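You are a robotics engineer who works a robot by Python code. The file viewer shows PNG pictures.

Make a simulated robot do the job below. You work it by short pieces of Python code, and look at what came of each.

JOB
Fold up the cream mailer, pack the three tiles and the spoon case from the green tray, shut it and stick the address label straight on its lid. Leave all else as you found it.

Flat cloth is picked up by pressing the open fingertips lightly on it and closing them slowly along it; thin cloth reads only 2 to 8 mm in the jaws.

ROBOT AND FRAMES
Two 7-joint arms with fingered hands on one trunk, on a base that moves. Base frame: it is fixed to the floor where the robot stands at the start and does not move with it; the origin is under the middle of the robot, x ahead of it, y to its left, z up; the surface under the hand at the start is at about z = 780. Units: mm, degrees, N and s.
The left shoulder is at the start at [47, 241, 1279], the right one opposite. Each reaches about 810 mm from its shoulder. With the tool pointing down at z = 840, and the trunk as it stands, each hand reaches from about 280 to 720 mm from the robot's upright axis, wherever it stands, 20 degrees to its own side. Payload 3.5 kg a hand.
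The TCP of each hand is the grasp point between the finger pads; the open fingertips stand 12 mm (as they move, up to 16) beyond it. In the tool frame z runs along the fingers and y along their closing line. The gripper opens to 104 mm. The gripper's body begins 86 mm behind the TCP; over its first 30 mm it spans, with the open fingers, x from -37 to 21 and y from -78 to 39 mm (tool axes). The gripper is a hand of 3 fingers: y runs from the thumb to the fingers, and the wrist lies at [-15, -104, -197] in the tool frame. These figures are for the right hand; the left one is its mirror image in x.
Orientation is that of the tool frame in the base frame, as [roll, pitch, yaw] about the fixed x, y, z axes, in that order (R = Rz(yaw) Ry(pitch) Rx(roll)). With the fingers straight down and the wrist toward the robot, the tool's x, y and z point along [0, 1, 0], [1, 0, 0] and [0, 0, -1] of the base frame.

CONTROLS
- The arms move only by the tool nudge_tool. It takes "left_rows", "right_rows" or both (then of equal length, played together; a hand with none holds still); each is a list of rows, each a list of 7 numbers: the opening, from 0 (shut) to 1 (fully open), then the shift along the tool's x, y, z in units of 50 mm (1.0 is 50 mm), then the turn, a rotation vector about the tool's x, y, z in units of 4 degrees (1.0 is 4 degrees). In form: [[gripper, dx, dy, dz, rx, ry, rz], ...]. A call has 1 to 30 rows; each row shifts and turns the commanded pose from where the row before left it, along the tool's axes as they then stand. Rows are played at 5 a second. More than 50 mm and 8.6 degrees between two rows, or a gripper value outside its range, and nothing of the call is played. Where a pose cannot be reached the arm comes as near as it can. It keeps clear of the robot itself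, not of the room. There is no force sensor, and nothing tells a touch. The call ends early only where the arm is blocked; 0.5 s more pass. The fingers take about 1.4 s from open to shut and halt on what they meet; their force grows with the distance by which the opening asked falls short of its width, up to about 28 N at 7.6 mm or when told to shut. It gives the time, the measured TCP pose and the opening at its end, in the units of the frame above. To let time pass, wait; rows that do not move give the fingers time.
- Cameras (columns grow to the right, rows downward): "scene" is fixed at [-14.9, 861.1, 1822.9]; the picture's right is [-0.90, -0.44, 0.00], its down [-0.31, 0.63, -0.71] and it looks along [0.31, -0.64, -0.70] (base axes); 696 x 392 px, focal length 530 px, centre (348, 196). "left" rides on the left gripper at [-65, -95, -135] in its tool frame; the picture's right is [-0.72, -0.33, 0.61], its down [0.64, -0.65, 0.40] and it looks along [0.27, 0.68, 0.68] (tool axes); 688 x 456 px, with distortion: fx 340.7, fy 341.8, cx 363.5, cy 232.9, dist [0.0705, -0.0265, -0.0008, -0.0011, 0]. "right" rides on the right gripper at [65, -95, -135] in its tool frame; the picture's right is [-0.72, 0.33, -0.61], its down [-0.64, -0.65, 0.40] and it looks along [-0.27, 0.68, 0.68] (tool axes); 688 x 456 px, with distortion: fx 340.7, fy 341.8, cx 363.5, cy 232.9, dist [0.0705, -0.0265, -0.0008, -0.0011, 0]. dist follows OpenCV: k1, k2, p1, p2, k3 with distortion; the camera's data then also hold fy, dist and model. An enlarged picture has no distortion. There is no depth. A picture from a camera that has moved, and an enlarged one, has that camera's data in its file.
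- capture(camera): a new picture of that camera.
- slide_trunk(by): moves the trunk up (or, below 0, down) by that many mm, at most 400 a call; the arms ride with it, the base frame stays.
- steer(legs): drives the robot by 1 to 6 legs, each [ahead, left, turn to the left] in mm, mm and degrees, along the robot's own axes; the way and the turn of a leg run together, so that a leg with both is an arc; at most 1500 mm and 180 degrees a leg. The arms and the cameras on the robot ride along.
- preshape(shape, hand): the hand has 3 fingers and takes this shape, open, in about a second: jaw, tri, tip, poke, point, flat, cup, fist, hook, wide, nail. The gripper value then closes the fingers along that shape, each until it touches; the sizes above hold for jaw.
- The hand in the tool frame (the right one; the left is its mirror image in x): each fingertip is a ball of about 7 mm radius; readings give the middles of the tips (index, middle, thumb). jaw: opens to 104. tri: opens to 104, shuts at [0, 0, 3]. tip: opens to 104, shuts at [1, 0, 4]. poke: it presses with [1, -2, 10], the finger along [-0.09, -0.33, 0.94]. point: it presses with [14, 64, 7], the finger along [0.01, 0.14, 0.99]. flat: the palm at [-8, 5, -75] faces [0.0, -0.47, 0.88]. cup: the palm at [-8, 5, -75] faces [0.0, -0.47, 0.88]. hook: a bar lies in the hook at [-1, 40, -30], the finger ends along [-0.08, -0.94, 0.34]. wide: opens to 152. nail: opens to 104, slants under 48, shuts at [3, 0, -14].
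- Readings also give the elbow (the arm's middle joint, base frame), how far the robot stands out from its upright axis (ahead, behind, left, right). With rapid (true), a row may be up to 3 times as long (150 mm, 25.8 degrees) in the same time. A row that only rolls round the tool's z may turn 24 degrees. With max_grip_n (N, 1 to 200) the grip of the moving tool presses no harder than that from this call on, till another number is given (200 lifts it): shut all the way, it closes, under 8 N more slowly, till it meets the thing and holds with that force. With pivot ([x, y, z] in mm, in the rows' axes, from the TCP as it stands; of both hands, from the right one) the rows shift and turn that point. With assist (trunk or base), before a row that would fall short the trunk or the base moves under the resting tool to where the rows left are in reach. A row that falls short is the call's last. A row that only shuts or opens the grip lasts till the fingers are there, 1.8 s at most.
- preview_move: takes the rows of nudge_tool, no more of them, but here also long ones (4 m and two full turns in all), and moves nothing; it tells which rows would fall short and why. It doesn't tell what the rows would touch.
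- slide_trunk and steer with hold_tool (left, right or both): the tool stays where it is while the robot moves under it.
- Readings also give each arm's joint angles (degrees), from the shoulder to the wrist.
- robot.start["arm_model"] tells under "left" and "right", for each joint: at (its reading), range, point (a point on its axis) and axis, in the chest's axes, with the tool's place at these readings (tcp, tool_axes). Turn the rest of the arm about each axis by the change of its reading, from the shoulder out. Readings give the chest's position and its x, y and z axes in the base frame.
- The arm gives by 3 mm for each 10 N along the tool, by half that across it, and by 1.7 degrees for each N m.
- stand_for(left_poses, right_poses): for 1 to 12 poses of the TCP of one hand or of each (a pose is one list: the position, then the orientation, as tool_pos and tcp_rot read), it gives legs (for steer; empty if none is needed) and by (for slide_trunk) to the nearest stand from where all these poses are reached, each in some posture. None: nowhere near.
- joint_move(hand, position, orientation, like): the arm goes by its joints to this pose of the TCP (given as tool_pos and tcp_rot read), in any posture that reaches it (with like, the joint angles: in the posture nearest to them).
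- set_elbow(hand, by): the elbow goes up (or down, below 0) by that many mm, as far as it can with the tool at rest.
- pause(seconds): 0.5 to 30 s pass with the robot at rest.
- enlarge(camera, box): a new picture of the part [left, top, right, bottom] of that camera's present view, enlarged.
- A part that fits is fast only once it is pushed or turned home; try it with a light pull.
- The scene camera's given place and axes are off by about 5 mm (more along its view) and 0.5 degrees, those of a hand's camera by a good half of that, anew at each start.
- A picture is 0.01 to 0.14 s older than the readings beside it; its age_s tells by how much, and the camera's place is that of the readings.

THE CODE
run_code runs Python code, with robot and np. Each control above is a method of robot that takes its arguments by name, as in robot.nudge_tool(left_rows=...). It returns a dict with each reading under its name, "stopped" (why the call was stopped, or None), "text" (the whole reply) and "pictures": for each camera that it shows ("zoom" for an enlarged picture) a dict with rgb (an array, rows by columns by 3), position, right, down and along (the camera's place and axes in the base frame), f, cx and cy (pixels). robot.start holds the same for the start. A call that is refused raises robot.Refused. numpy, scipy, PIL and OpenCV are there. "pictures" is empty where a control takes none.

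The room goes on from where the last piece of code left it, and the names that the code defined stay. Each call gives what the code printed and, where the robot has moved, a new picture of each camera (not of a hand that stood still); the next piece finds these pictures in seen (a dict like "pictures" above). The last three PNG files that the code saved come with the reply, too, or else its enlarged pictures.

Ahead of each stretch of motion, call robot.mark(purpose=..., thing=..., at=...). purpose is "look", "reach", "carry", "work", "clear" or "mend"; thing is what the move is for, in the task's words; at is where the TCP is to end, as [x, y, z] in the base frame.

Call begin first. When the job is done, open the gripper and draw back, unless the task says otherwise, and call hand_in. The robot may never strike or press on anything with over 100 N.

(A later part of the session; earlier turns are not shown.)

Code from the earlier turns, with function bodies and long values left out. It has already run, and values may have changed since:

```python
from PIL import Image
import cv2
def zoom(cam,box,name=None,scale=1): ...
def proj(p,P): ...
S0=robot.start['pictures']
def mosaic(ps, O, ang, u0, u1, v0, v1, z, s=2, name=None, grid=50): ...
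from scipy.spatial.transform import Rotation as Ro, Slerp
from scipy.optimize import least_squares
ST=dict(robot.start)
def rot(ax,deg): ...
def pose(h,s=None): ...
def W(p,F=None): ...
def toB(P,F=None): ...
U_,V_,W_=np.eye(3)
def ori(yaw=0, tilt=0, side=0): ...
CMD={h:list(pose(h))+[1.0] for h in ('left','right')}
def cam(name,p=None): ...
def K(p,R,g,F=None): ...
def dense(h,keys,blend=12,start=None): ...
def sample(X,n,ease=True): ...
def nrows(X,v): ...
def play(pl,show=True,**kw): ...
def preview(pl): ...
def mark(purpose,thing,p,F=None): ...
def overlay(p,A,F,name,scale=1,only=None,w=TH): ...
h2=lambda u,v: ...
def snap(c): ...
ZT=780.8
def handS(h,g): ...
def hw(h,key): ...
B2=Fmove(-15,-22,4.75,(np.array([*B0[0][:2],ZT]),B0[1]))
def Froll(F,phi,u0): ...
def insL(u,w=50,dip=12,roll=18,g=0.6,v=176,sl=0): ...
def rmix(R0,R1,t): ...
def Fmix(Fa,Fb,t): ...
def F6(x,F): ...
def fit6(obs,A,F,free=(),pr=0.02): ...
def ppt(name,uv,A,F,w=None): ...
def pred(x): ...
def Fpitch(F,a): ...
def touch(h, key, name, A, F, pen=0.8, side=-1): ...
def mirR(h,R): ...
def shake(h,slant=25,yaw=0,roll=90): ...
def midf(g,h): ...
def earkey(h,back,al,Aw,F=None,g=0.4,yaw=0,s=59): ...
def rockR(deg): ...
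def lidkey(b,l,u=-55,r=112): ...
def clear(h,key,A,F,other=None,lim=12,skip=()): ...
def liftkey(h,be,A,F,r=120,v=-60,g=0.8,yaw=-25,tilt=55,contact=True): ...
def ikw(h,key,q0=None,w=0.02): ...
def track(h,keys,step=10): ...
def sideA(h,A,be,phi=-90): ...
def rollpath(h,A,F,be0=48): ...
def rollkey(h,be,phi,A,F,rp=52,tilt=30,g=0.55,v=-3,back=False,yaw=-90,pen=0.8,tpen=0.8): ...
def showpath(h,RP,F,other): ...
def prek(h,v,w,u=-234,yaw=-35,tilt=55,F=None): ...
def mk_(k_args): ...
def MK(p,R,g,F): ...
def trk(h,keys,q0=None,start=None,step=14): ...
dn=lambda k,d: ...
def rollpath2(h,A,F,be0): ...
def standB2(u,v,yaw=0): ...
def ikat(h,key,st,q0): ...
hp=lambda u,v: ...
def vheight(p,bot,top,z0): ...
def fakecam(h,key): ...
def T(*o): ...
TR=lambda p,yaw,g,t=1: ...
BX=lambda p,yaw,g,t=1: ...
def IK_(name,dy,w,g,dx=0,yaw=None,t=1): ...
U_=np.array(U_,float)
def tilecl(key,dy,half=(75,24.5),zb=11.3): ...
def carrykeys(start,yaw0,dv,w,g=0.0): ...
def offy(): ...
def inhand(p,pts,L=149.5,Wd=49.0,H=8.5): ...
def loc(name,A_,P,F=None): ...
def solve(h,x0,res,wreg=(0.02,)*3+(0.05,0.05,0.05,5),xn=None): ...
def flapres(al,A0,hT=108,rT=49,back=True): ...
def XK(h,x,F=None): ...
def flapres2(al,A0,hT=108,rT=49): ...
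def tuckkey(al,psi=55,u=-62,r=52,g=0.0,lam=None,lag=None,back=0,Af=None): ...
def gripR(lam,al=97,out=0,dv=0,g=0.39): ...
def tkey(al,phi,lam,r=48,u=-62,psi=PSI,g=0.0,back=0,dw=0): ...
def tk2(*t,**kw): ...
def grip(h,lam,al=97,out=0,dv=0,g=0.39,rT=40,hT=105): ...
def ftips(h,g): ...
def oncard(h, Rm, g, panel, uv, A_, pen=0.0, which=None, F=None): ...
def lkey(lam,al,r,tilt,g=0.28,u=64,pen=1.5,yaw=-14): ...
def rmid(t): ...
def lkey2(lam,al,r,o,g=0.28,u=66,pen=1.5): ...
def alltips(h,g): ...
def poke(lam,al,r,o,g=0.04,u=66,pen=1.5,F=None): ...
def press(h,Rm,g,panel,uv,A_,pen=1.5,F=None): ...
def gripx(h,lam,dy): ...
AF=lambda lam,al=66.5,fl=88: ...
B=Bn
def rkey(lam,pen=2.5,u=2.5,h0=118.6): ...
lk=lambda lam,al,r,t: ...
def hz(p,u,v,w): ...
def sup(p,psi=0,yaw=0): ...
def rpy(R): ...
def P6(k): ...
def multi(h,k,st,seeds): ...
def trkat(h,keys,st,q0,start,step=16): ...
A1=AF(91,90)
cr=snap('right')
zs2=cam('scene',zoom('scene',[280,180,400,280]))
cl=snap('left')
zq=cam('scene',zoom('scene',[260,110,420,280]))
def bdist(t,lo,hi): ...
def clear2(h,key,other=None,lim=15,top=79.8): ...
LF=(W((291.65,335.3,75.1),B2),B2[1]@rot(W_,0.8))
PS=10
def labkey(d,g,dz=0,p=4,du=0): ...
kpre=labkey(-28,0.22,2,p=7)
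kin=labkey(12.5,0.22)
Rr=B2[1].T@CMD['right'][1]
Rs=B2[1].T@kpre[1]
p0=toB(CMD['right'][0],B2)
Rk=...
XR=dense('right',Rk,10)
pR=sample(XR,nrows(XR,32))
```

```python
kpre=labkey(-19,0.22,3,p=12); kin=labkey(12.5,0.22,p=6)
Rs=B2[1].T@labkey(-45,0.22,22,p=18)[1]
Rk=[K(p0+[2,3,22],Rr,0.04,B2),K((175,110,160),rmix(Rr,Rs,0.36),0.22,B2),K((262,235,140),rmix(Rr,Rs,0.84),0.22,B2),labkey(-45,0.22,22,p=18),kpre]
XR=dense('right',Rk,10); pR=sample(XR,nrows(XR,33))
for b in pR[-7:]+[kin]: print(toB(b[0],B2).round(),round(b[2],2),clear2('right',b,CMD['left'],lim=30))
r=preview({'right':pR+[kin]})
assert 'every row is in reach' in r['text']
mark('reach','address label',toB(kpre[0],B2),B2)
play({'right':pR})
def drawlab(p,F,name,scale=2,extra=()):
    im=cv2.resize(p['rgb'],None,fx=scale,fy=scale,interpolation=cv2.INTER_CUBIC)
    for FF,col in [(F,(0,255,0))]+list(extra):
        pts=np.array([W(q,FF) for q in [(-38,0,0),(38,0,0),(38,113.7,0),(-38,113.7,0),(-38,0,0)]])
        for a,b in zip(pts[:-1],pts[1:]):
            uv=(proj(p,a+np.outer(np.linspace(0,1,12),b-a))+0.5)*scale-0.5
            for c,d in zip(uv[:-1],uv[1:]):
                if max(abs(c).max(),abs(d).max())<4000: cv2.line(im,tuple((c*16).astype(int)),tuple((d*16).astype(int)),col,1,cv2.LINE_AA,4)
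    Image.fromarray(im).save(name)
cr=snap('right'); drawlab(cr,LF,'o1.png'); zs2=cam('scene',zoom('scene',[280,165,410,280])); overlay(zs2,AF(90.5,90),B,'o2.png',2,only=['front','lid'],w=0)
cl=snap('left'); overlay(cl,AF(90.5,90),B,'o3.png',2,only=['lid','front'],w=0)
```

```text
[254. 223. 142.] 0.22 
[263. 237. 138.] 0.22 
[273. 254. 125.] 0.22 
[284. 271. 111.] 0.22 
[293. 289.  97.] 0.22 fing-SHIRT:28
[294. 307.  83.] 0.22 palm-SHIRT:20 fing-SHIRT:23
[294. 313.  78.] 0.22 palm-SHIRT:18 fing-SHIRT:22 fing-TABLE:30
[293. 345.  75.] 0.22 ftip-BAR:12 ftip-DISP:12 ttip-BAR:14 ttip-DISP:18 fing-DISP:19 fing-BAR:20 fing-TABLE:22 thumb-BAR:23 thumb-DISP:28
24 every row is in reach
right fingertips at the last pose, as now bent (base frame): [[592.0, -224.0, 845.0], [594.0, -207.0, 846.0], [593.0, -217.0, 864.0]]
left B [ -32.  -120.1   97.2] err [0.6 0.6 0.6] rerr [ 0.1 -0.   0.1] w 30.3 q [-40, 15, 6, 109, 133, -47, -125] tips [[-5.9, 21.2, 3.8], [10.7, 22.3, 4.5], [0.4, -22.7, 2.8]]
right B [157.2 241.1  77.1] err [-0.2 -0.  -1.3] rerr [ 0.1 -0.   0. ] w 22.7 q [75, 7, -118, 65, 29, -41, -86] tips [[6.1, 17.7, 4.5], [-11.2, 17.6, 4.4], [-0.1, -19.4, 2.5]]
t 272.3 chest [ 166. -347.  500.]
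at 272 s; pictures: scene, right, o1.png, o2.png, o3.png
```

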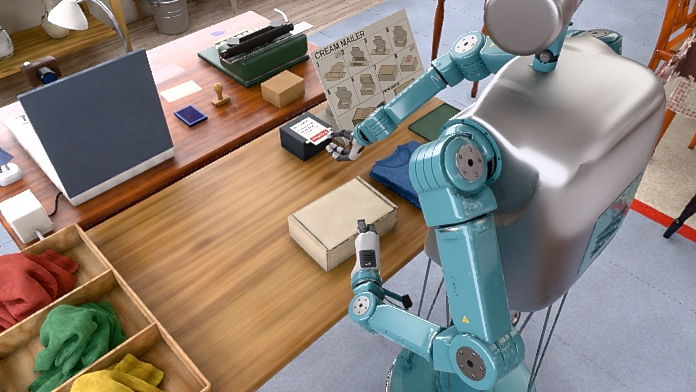

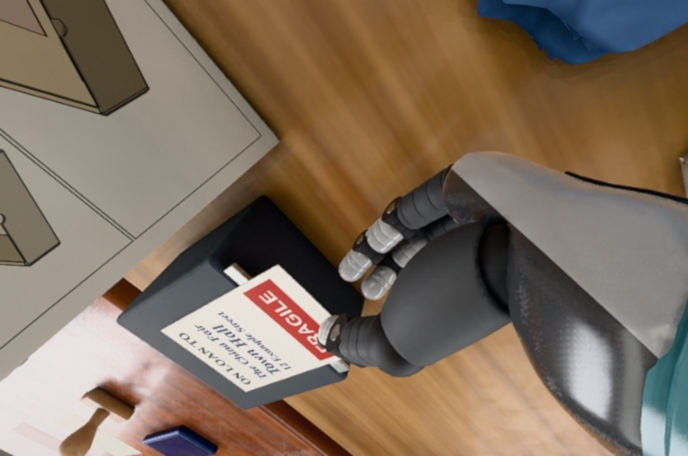

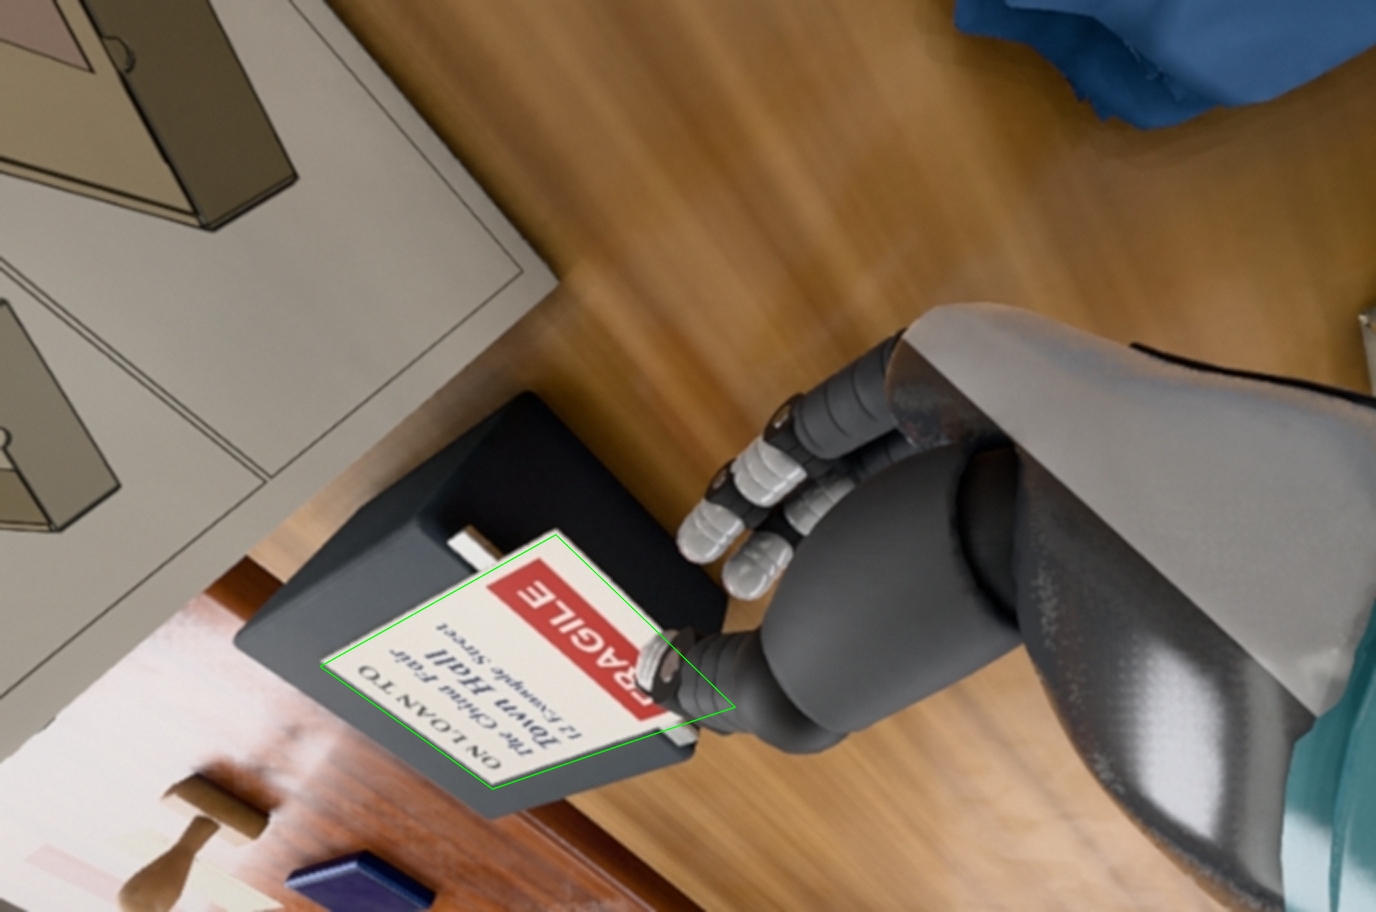

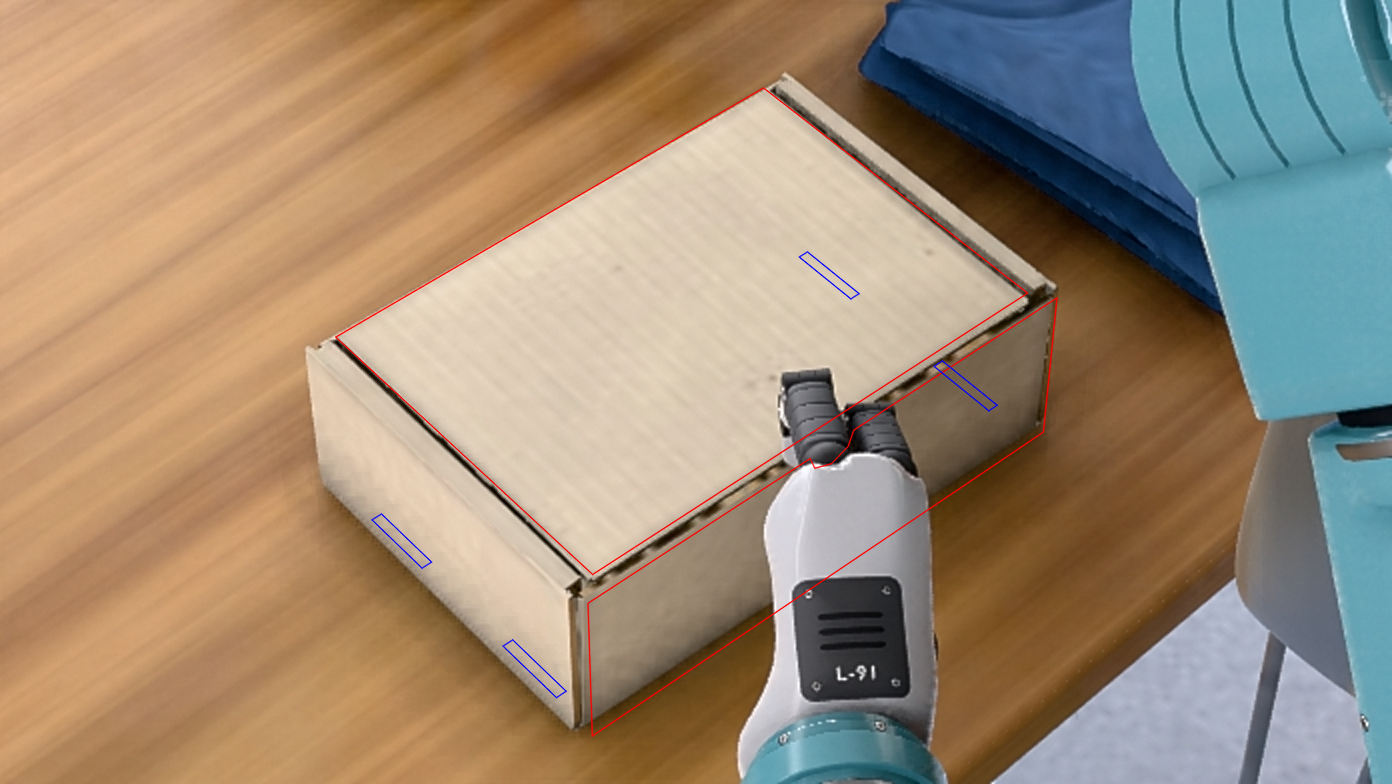

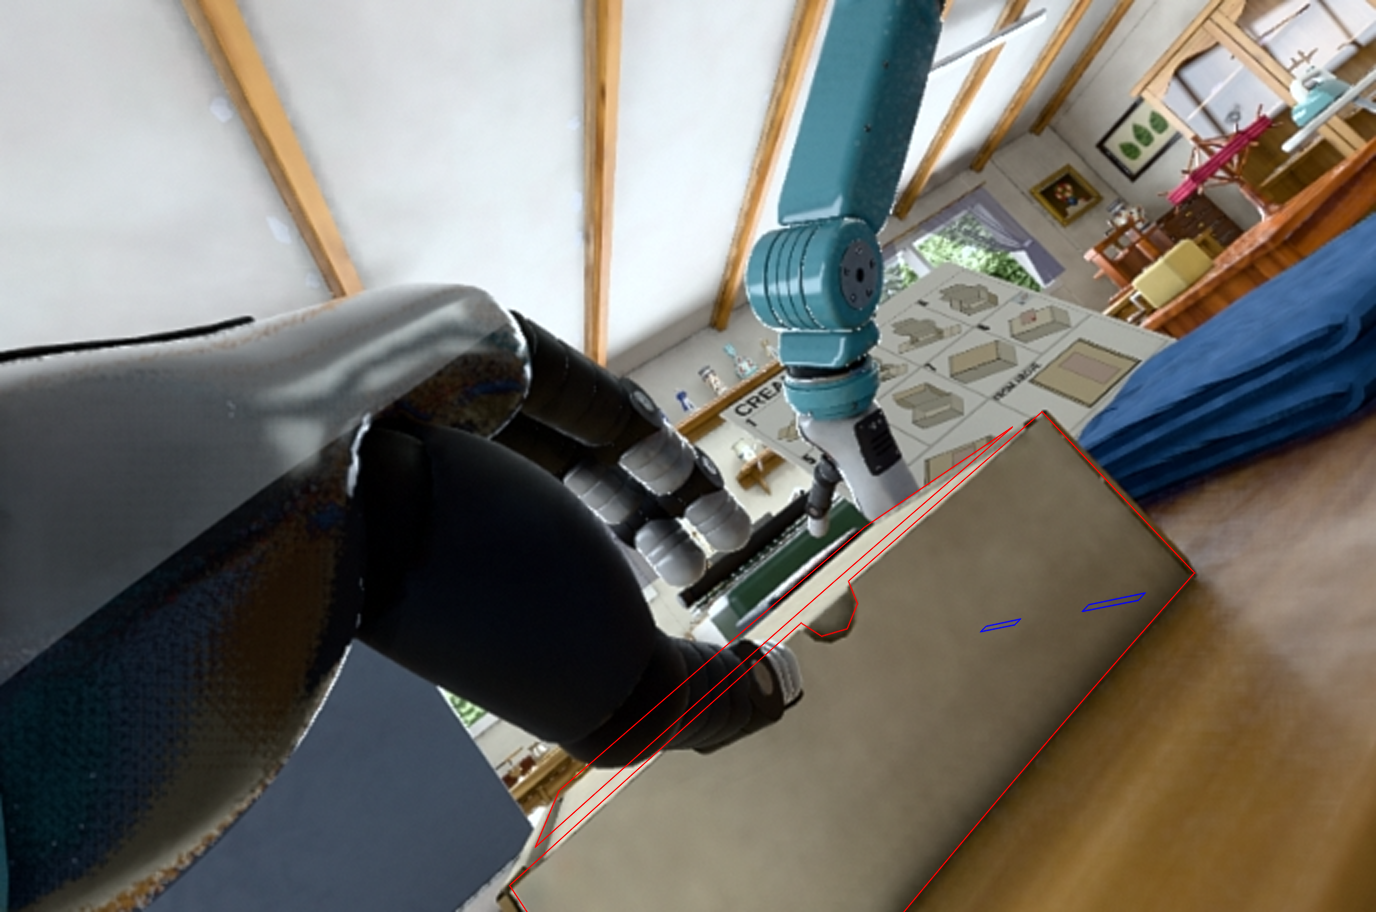

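```python
kin=labkey(12.5,0.22,0.8,p=6)
pR=sample(dense('right',[labkey(-4,0.22,1.2,p=8),kin],2),4)+[(kin[0],kin[1],0.0)]*3
mark('reach','address label',toB(kin[0],B2),B2)
play({'right':pR},max_grip_n=12)
cr=snap('right'); drawlab(cr,LF,'o1.png'); zs2=cam('scene',zoom('scene',[272,105,372,170])); drawlab(zs2,LF,'o2.png')
P,R=pose('right'); print(toB(P+np.array(ST['right_fingertips'])@R.T,LF).round(1))
```

```text
left B [ -32.  -120.1   97.2] err [0.6 0.6 0.6] rerr [ 0.1 -0.   0.1] w 30.3 q [-40, 15, 6, 109, 133, -47, -125] tips [[-5.9, 21.2, 3.8], [10.7, 22.3, 4.5], [0.4, -22.7, 2.8]]
right B [154.8 273.   75.1] err [ 0.   0.5 -0.7] rerr [ 0. -0. -0.] w 0.4 q [71, 2, -117, 53, 21, -36, -84] tips [[7.2, 3.1, 2.9], [-9.8, 4.5, 3.3], [0.9, -6.0, 1.9]]
t 275.2 chest [ 166. -347.  500.]
[[ 8.4 13.6 -3.5]
 [-8.4 10.9 -4.6]
 [ 2.4 12.5  5.8]]
at 275 s; pictures: scene, right, o1.png, o2.png
```

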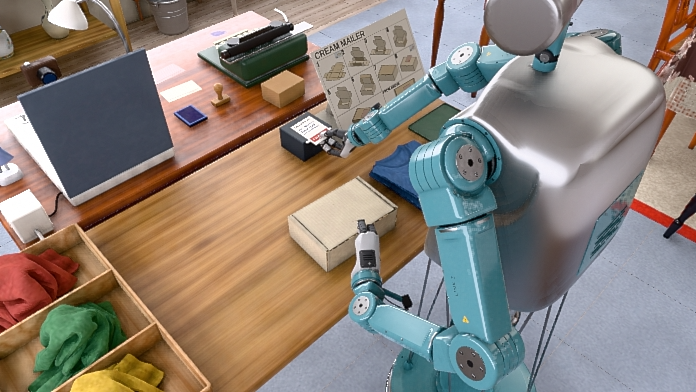

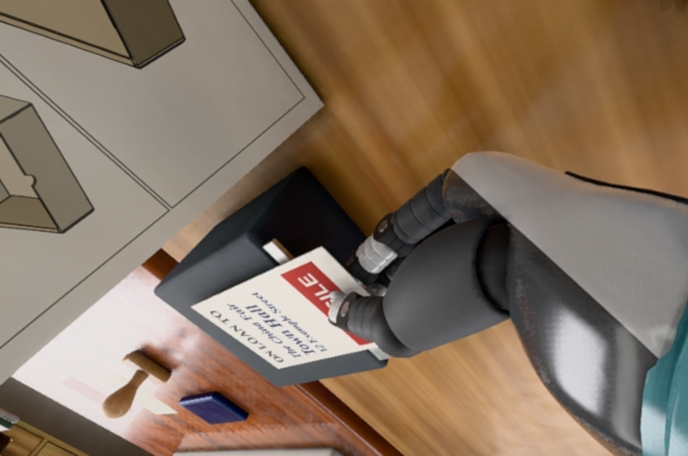

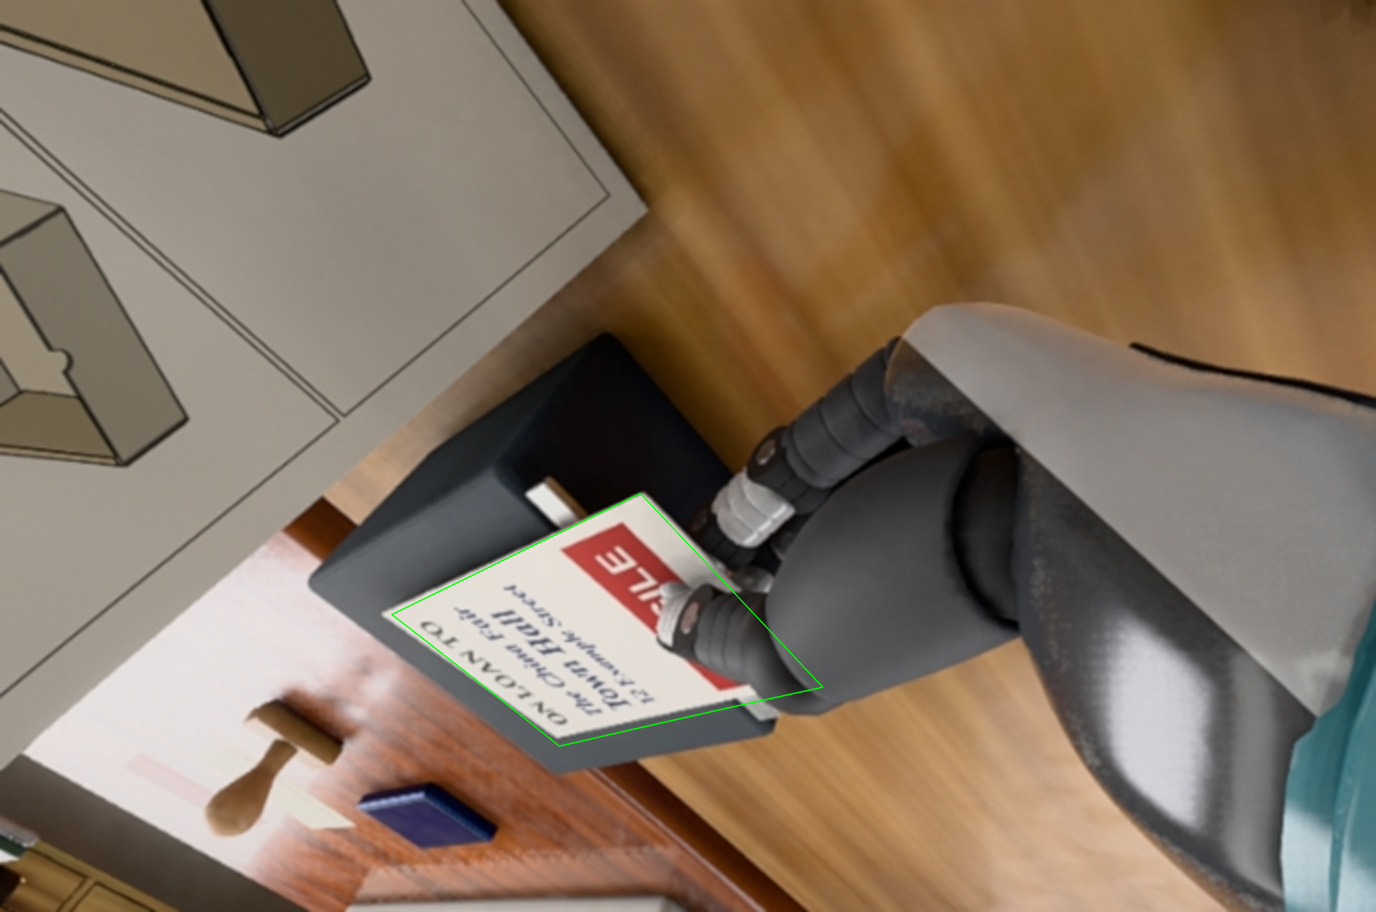

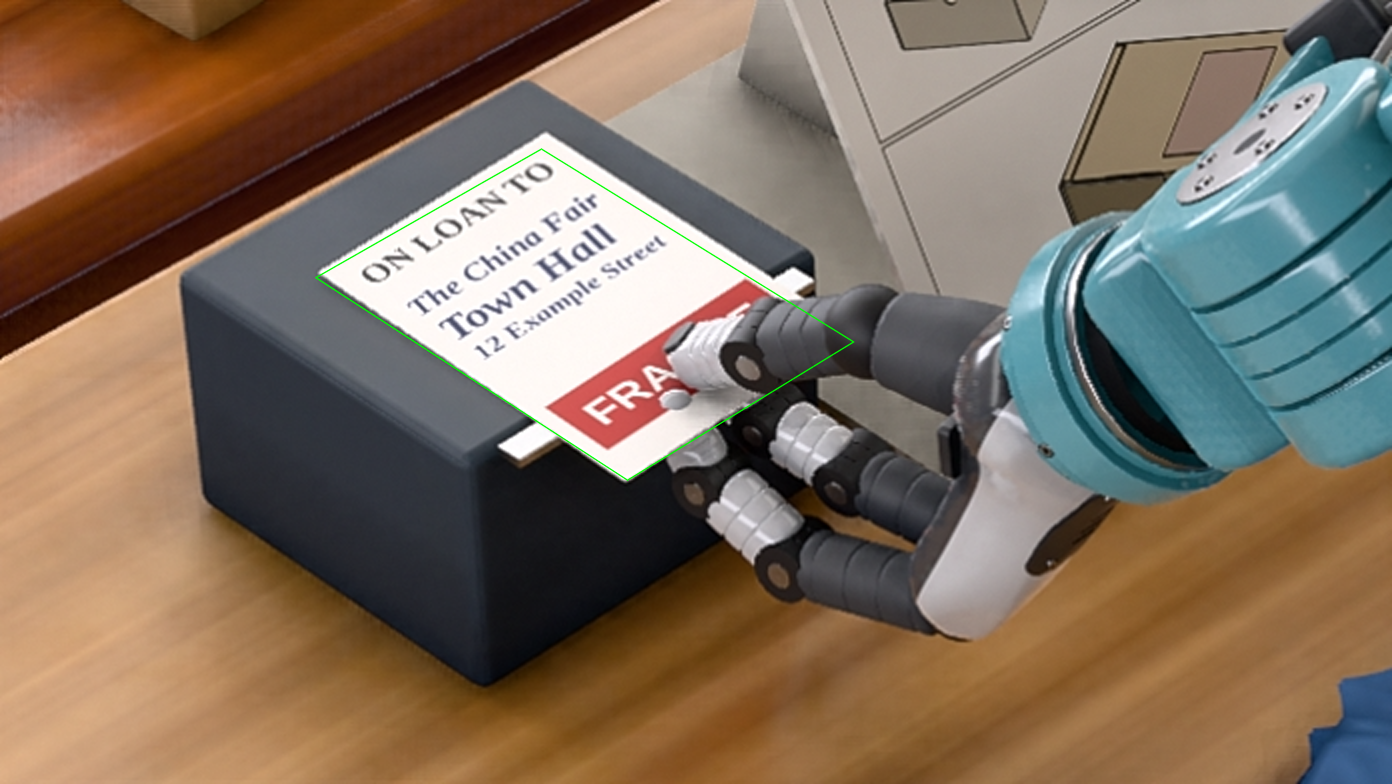

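```python
k1=labkey(-2,0.0,8,p=6); k2=labkey(-14,0.0,24,p=6)
pR=sample(dense('right',[k1,k2],3),5)
mark('carry','address label',toB(k2[0],B2),B2)
play({'right':pR})
LF2=(LF[0]+k2[0]-kin[0],LF[1])
cr=snap('right'); drawlab(cr,LF2,'o1.png'); zs2=cam('scene',zoom('scene',[272,105,372,170])); drawlab(zs2,LF2,'o2.png')
```

```text
left B [ -32.  -120.    97.2] err [0.6 0.7 0.6] rerr [ 0.1 -0.   0.1] w 30.3 q [-40, 15, 6, 109, 133, -47, -125] tips [[-5.9, 21.2, 3.8], [10.7, 22.3, 4.5], [0.4, -22.7, 2.8]]
right B [159.  246.5  98.8] err [ 2.   0.4 -0.2] rerr [-0.   0.1  0.1] w 0.2 q [74, 8, -116, 69, 19, -45, -81] tips [[7.2, 3.1, 2.9], [-9.8, 4.5, 3.3], [0.9, -6.0, 1.9]]
t 276.9 chest [ 166. -347.  500.]
at 277 s; pictures: scene, right, o1.png, o2.png
```

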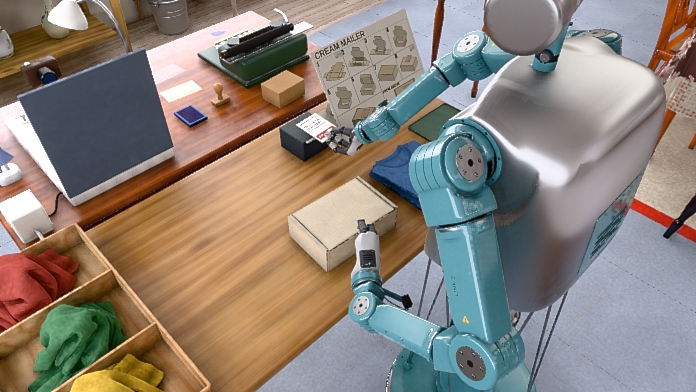

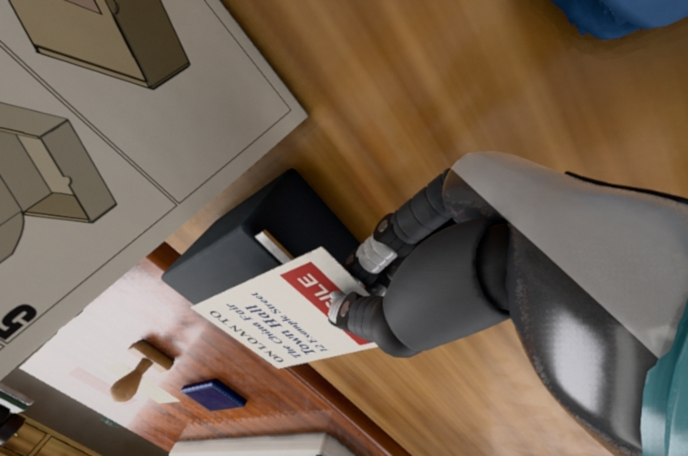

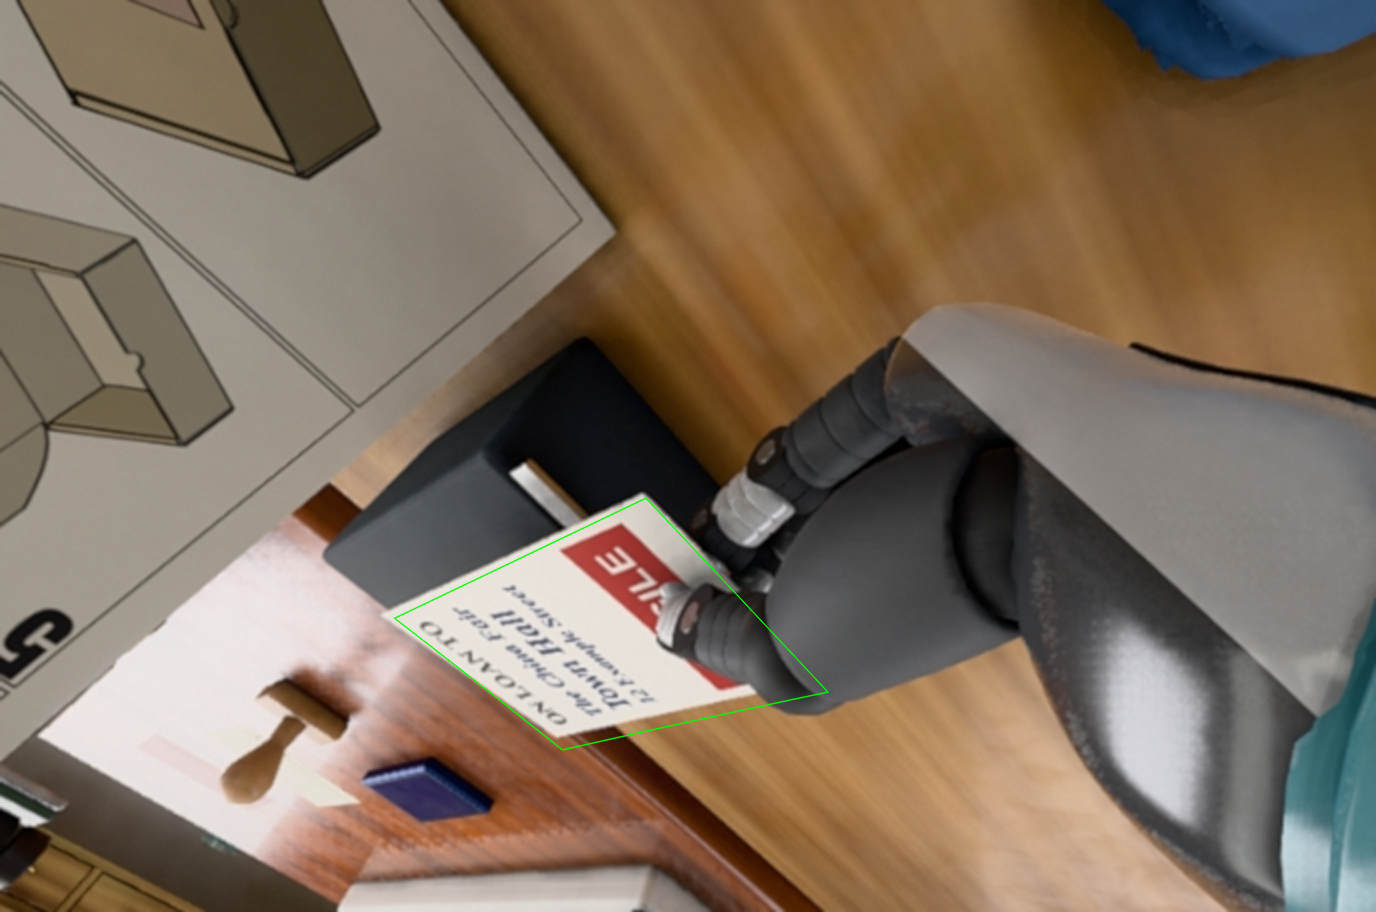

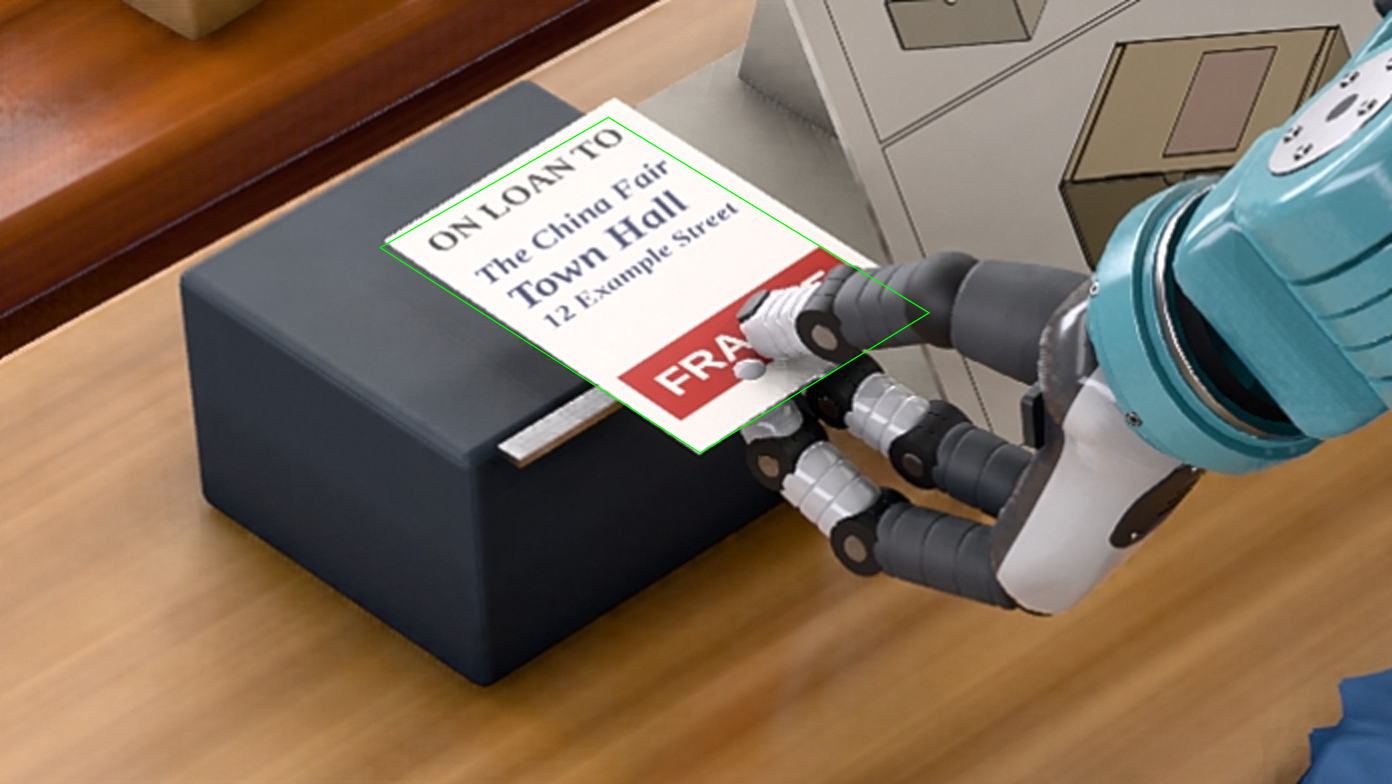

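```python
zr=cam('right',zoom('right',[175,225,395,380],'z1.png',2))
print(zr['rgb'].shape)
```

```text
(452, 688, 3)
at 277 s; pictures: z1.png
```

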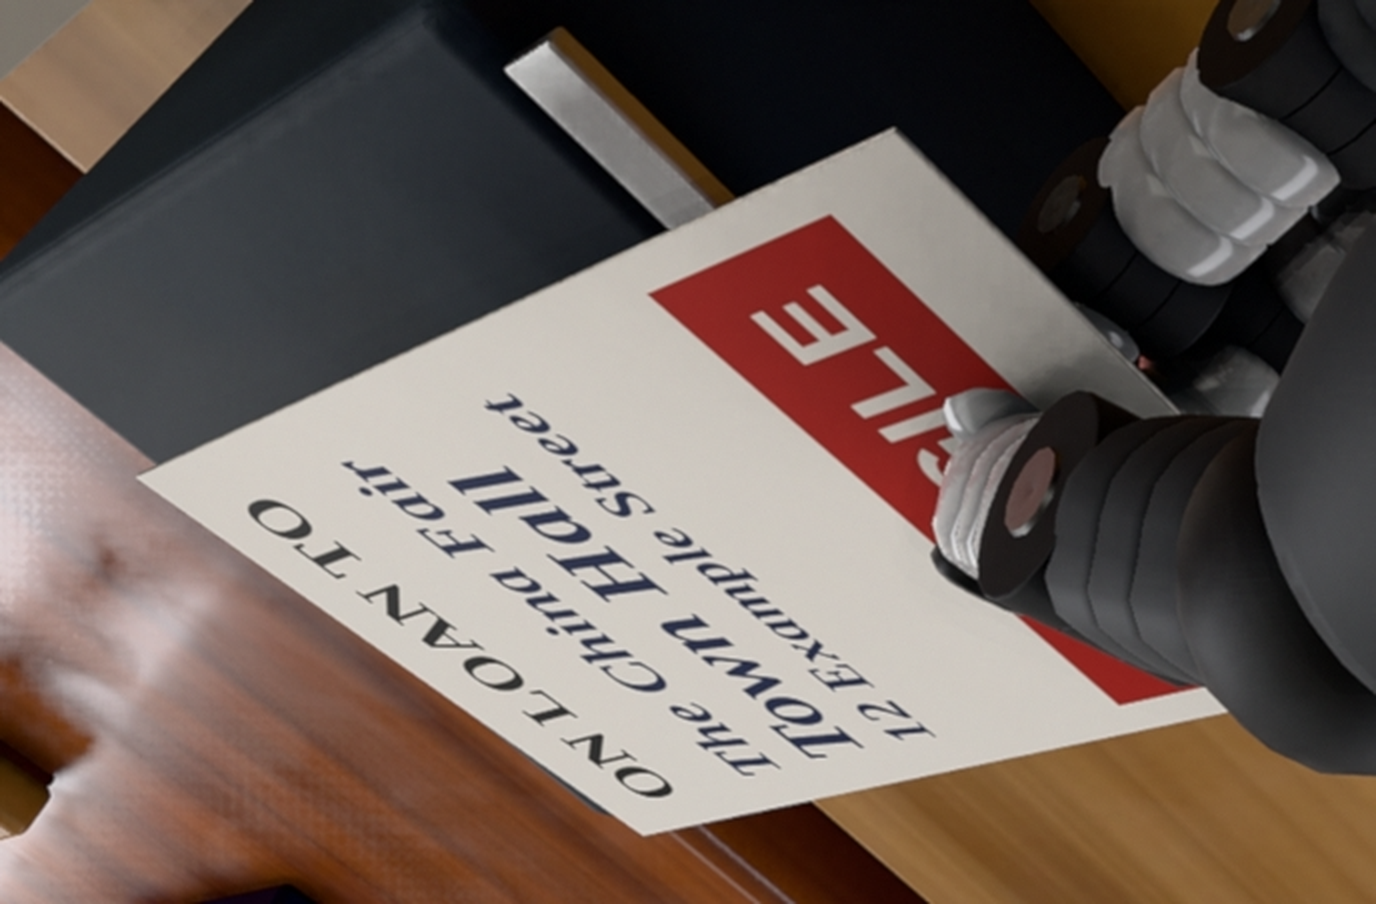

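```python
LL=113.7; LCN={'nl':(-38,0,0),'nr':(38,0,0),'fr':(38,LL,0),'fl':(-38,LL,0)}
def fitlab(obs,F0):
    def f(x):
        F2=F6(x,F0); r=[2e-3*x]
        for p,n,uv in obs:
            P=W(LCN[n] if isinstance(n,str) else n,F2); r.append((proj(p,P)-np.array(h2(*uv)))*np.linalg.norm(P-p['position'])/p['f'])
        return np.concatenate(r)
    s=least_squares(f,np.zeros(6)); print('label',s.x.round(1),'res',np.linalg.norm(f(s.x)[6:].reshape(-1,2),axis=1).round(1)); return F6(s.x,F0)
LFm=fitlab([(zr,'nr',(893,129)),(zr,'fr',(138,477)),(zr,'fl',(644,835)),(zs2,'fl',(383,241)),(zs2,'fr',(613,97)),(zs2,'nl',(698,452))],LF2)
P,R=pose('right'); HL=(R.T@(LFm[0]-P),R.T@LFm[1]); print(HL[0].round(1),HL[1].round(3))
print('tips in label',toB(P+np.array(ST['right_fingertips'])@R.T,LFm).round(1).tolist())
WL=79.7   # lid top at the label's far edge
def labpose(tilt,dz=0,du=0,dv=0):
    # label hinged about its far edge, which lies dz over its place on the lid
    Rl=B[1]@rot(U_,-tilt); far=W((20.7+du,LL/2+dv,WL+dz),B); return (far-Rl@np.array([0,LL,0]),Rl)
def holdkey(F,g=0.0):
    R=F[1]@HL[1].T; return (F[0]-R@HL[0],R,g)
for t in (12,15,18):
    k=holdkey(labpose(t)); print(t,toB(k[0],B).round(1),'|',clear2('right',k,lim=14,top=78.5),'|',clear2('right',(k[0],k[1],0.1),lim=14,top=78.5))
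```

```text
label [ 1.4  1.6 -1.3  0.5 -2.9 -1.1] res [1.3 0.6 1.5 0.9 1.9 1. ]
[-3.8  2.6 -7.3] [[ 0.979  0.192 -0.071]
 [-0.05  -0.114 -0.992]
 [-0.198  0.975 -0.102]]
tips in label [[8.7, 12.0, -2.3], [-8.1, 8.9, -2.5], [3.2, 10.8, 7.3]]
12 [ 23.1 -46.1 103.2] | fing-BOX:-7 ftip-BOX:9 | fing-BOX:-8 ftip-BOX:4
15 [ 23.1 -44.7 108.6] | fing-BOX:-1 | fing-BOX:-3 ftip-BOX:10
18 [ 23.1 -43.1 113.8] | fing-BOX:6 | fing-BOX:3
at 277 s; pictures: none, as the robot has not moved
```

```python
HL=(HL[0]+[0,-1.5,0],HL[1])
TL=19
kh=holdkey(labpose(TL,dz=10)); ph=toB(kh[0],B); Rh=B[1].T@kh[1]; Rn=B[1].T@CMD['right'][1]; pn=toB(CMD['right'][0],B)
Rk=[K(pn+[-6,-22,34],rmix(Rn,Rh,0.15),0.0,B),K((112,135,162),rmix(Rn,Rh,0.5),0.0,B),K((40,-22,160),rmix(Rn,Rh,0.95),0.0,B),K(ph+[0,0,14],Rh,0.0,B),kh]
XR=dense('right',Rk,10); pR=sample(XR,nrows(XR,24))
OL=ori(-83,1,0); GL=0.35
Lw=K((-72,44,135),OL,GL,B); RLn=B[1].T@CMD['left'][1]
Lk=[K((-62,-118,128),rmix(RLn,OL,0.12),GL,B),K((-100,-50,150),rmix(RLn,OL,0.55),GL,B),Lw]
pL=sample(dense('left',Lk,12),14); pL+=[pL[-1]]*(len(pR)-14)
for a,b in zip(pL,pR):
    F=(b[0]+b[1]@HL[0],b[1]@HL[1]); cs=np.array([W(c,F) for c in LCN.values()])
    print(toB(a[0],B).round(),clear2('left',a,lim=20),'|',toB(b[0],B).round(),'label low',round(cs[:,2].min()-ZT),'far v',round(toB(cs,B)[:,1].max()),clear2('right',b,a,lim=25))
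Lp=K((20.7,45,94),OL,GL,B)
print(clear2('left',Lp,holdkey(labpose(TL)),lim=60))
preview({'left':pL+[Lp,Lp],'right':pR+[holdkey(labpose(TL)),K(toB(holdkey(labpose(TL))[0],B)+[0,-45,-10],Rh,0.1,B)]})
```

```text
[ -37. -120.  102.]  | [156. 243. 104.] label low 102 far v 351 
[ -52. -119.  117.]  | [154. 234. 118.] label low 114 far v 341 
[ -65. -111.  130.]  | [149. 219. 133.] label low 127 far v 327 
[-73. -98. 134.]  | [141. 200. 141.] label low 131 far v 307 
[-80. -85. 139.]  | [132. 180. 147.] label low 135 far v 287 
[-88. -72. 143.]  | [123. 160. 154.] label low 139 far v 267 
[-95. -58. 147.]  | [114. 140. 160.] label low 143 far v 246 
[-98. -43. 149.]  | [105. 120. 162.] label low 142 far v 225 
[-93. -26. 146.]  | [ 96.  99. 162.] label low 140 far v 204 
[-88.  -9. 143.]  | [ 86.  78. 161.] label low 138 far v 183 
[-82.   9. 141.]  | [ 77.  58. 161.] label low 136 far v 161 
[-77.  26. 138.]  | [ 67.  37. 161.] label low 133 far v 140 
[-73.  40. 136.]  | [ 58.  16. 160.] label low 131 far v 118 
[-72.  44. 135.]  | [ 48.  -4. 160.] label low 129 far v 97 
[-72.  44. 135.]  | [ 38. -23. 156.] label low 123 far v 77 
[-72.  44. 135.]  | [ 28. -37. 143.] label low 109 far v 63 
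[-72.  44. 135.]  | [ 24. -42. 130.] label low 95 far v 58 fing-BOX:21
[-72.  44. 135.]  | [ 23. -43. 124.] label low 90 far v 57 fing-BOX:16
ftip-BOX:3 ttip-BOX:3 fing-BOX:9 thumb-BOX:13
20 right hand would fall short: row 20 (row 20: the arm would meet the robot's body; short by 23.0 mm and 0.0 degrees; the last pose is in reach with the trunk moved by 50.0 mm; with assist the robot looks for a place from which the rows are in reach)
left fingertips at the last pose, as now bent (base frame): [[422.0, -25.0, 872.0], [438.0, -30.0, 872.0], [439.0, 15.0, 872.0]]
right fingertips at the last pose, as now bent (base frame): [[310.0, 39.0, 879.0], [313.0, 56.0, 880.0], [314.0, 44.0, 890.0]]
at 277 s; pictures: scene
```

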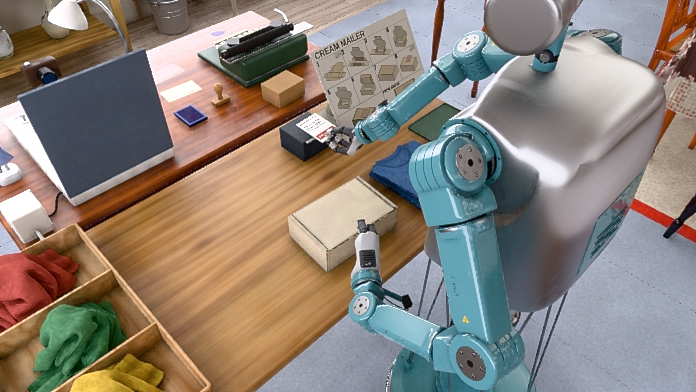

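```python
kd=holdkey(labpose(TL)); pd_=toB(kd[0],B)
for dp in (12,18,24):
    wk=[K(pd_+[0,-14,-3],rot(U_,-dp*0.4)@Rh,0.1,B),K(pd_+[0,-28,-9],rot(U_,-dp*0.8)@Rh,0.1,B),K(pd_+[4,-40,-12],rot(U_,-dp)@Rh,0.1,B),K(pd_+[45,-44,10],rot(W_,10)@rot(U_,-dp-6)@Rh,0.2,B)]
    print(dp,[clear2('right',k,lim=12,top=78.5) for k in wk]); preview({'right':pR+[kd]+wk})
```

```text
12 ['fing-BOX:5', 'fing-BOX:5 ftip-BOX:7', 'ftip-BOX:6 fing-BOX:11', '']
23 every row is in reach
right fingertips at the last pose, as now bent (base frame): [[293.0, -2.0, 899.0], [293.0, 15.0, 900.0], [299.0, 2.0, 908.0]]
18 ['fing-BOX:6', 'fing-BOX:7 ftip-BOX:7', 'ftip-BOX:7', '']
23 every row is in reach
right fingertips at the last pose, as now bent (base frame): [[292.0, -2.0, 899.0], [293.0, 15.0, 901.0], [300.0, 2.0, 907.0]]
24 ['fing-BOX:7', 'ftip-BOX:7 fing-BOX:8', 'ftip-BOX:8', '']
23 every row is in reach
right fingertips at the last pose, as now bent (base frame): [[291.0, -2.0, 899.0], [292.0, 15.0, 901.0], [300.0, 2.0, 906.0]]
at 277 s; pictures: scene
```

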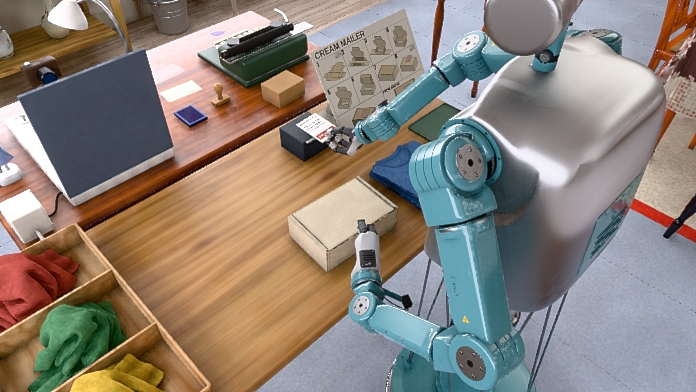

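```python
zbox0=cam('scene',zoom('scene',[280,165,410,280]))
mark('carry','address label',ph,B)
play({'left':pL,'right':pR})
P,R=pose('right'); Fh=(P+R@HL[0],R@HL[1]); Ft=labpose(0)
cr=snap('right'); cl=snap('left'); zs2=cam('scene',zoom('scene',[280,160,410,280]))
AC=AF(90.7,90)
for p,n in ((cr,'o1.png'),(cl,'o2.png'),(zs2,'o3.png')):
    overlay(p,AC,B,n,2,only=['lid','front'],w=0); q=dict(p); im=np.array(Image.open(n))
    for FF,col in ((Fh,(0,255,0)),(Ft,(255,255,0))):
        pts=np.array([W(LCN[c],FF) for c in ('nl','nr','fr','fl','nl')])
        for a,b in zip(pts[:-1],pts[1:]):
            uv=(proj(p,a+np.outer(np.linspace(0,1,12),b-a))+0.5)*2-0.5
            cv2.polylines(im,[(uv*16).astype(np.int32)],False,col,1,cv2.LINE_AA,4)
    Image.fromarray(im).save(n)
```

```text
left B [-71.4  44.  136.3] err [ 0.6 -0.   1.3] rerr [0.2 0.1 0.1] w 36.5 q [39, 46, -42, 94, 87, -73, -59] tips [[-5.5, 26.0, 3.4], [10.8, 26.4, 4.1], [0.5, -26.5, 3.5]]
right B [ 22.1 -42.1 124.2] err [-0.9  1.1 -0. ] rerr [ 0.   0.3 -0.1] w 0.2 q [54, -8, -99, 98, 21, -92, -77] tips [[7.2, 3.1, 2.9], [-9.8, 4.5, 3.3], [0.3, -6.8, 2.2]]
t 280.8 chest [ 166. -349.  501.]
at 281 s; pictures: scene, right, left, o1.png, o2.png, o3.png
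```

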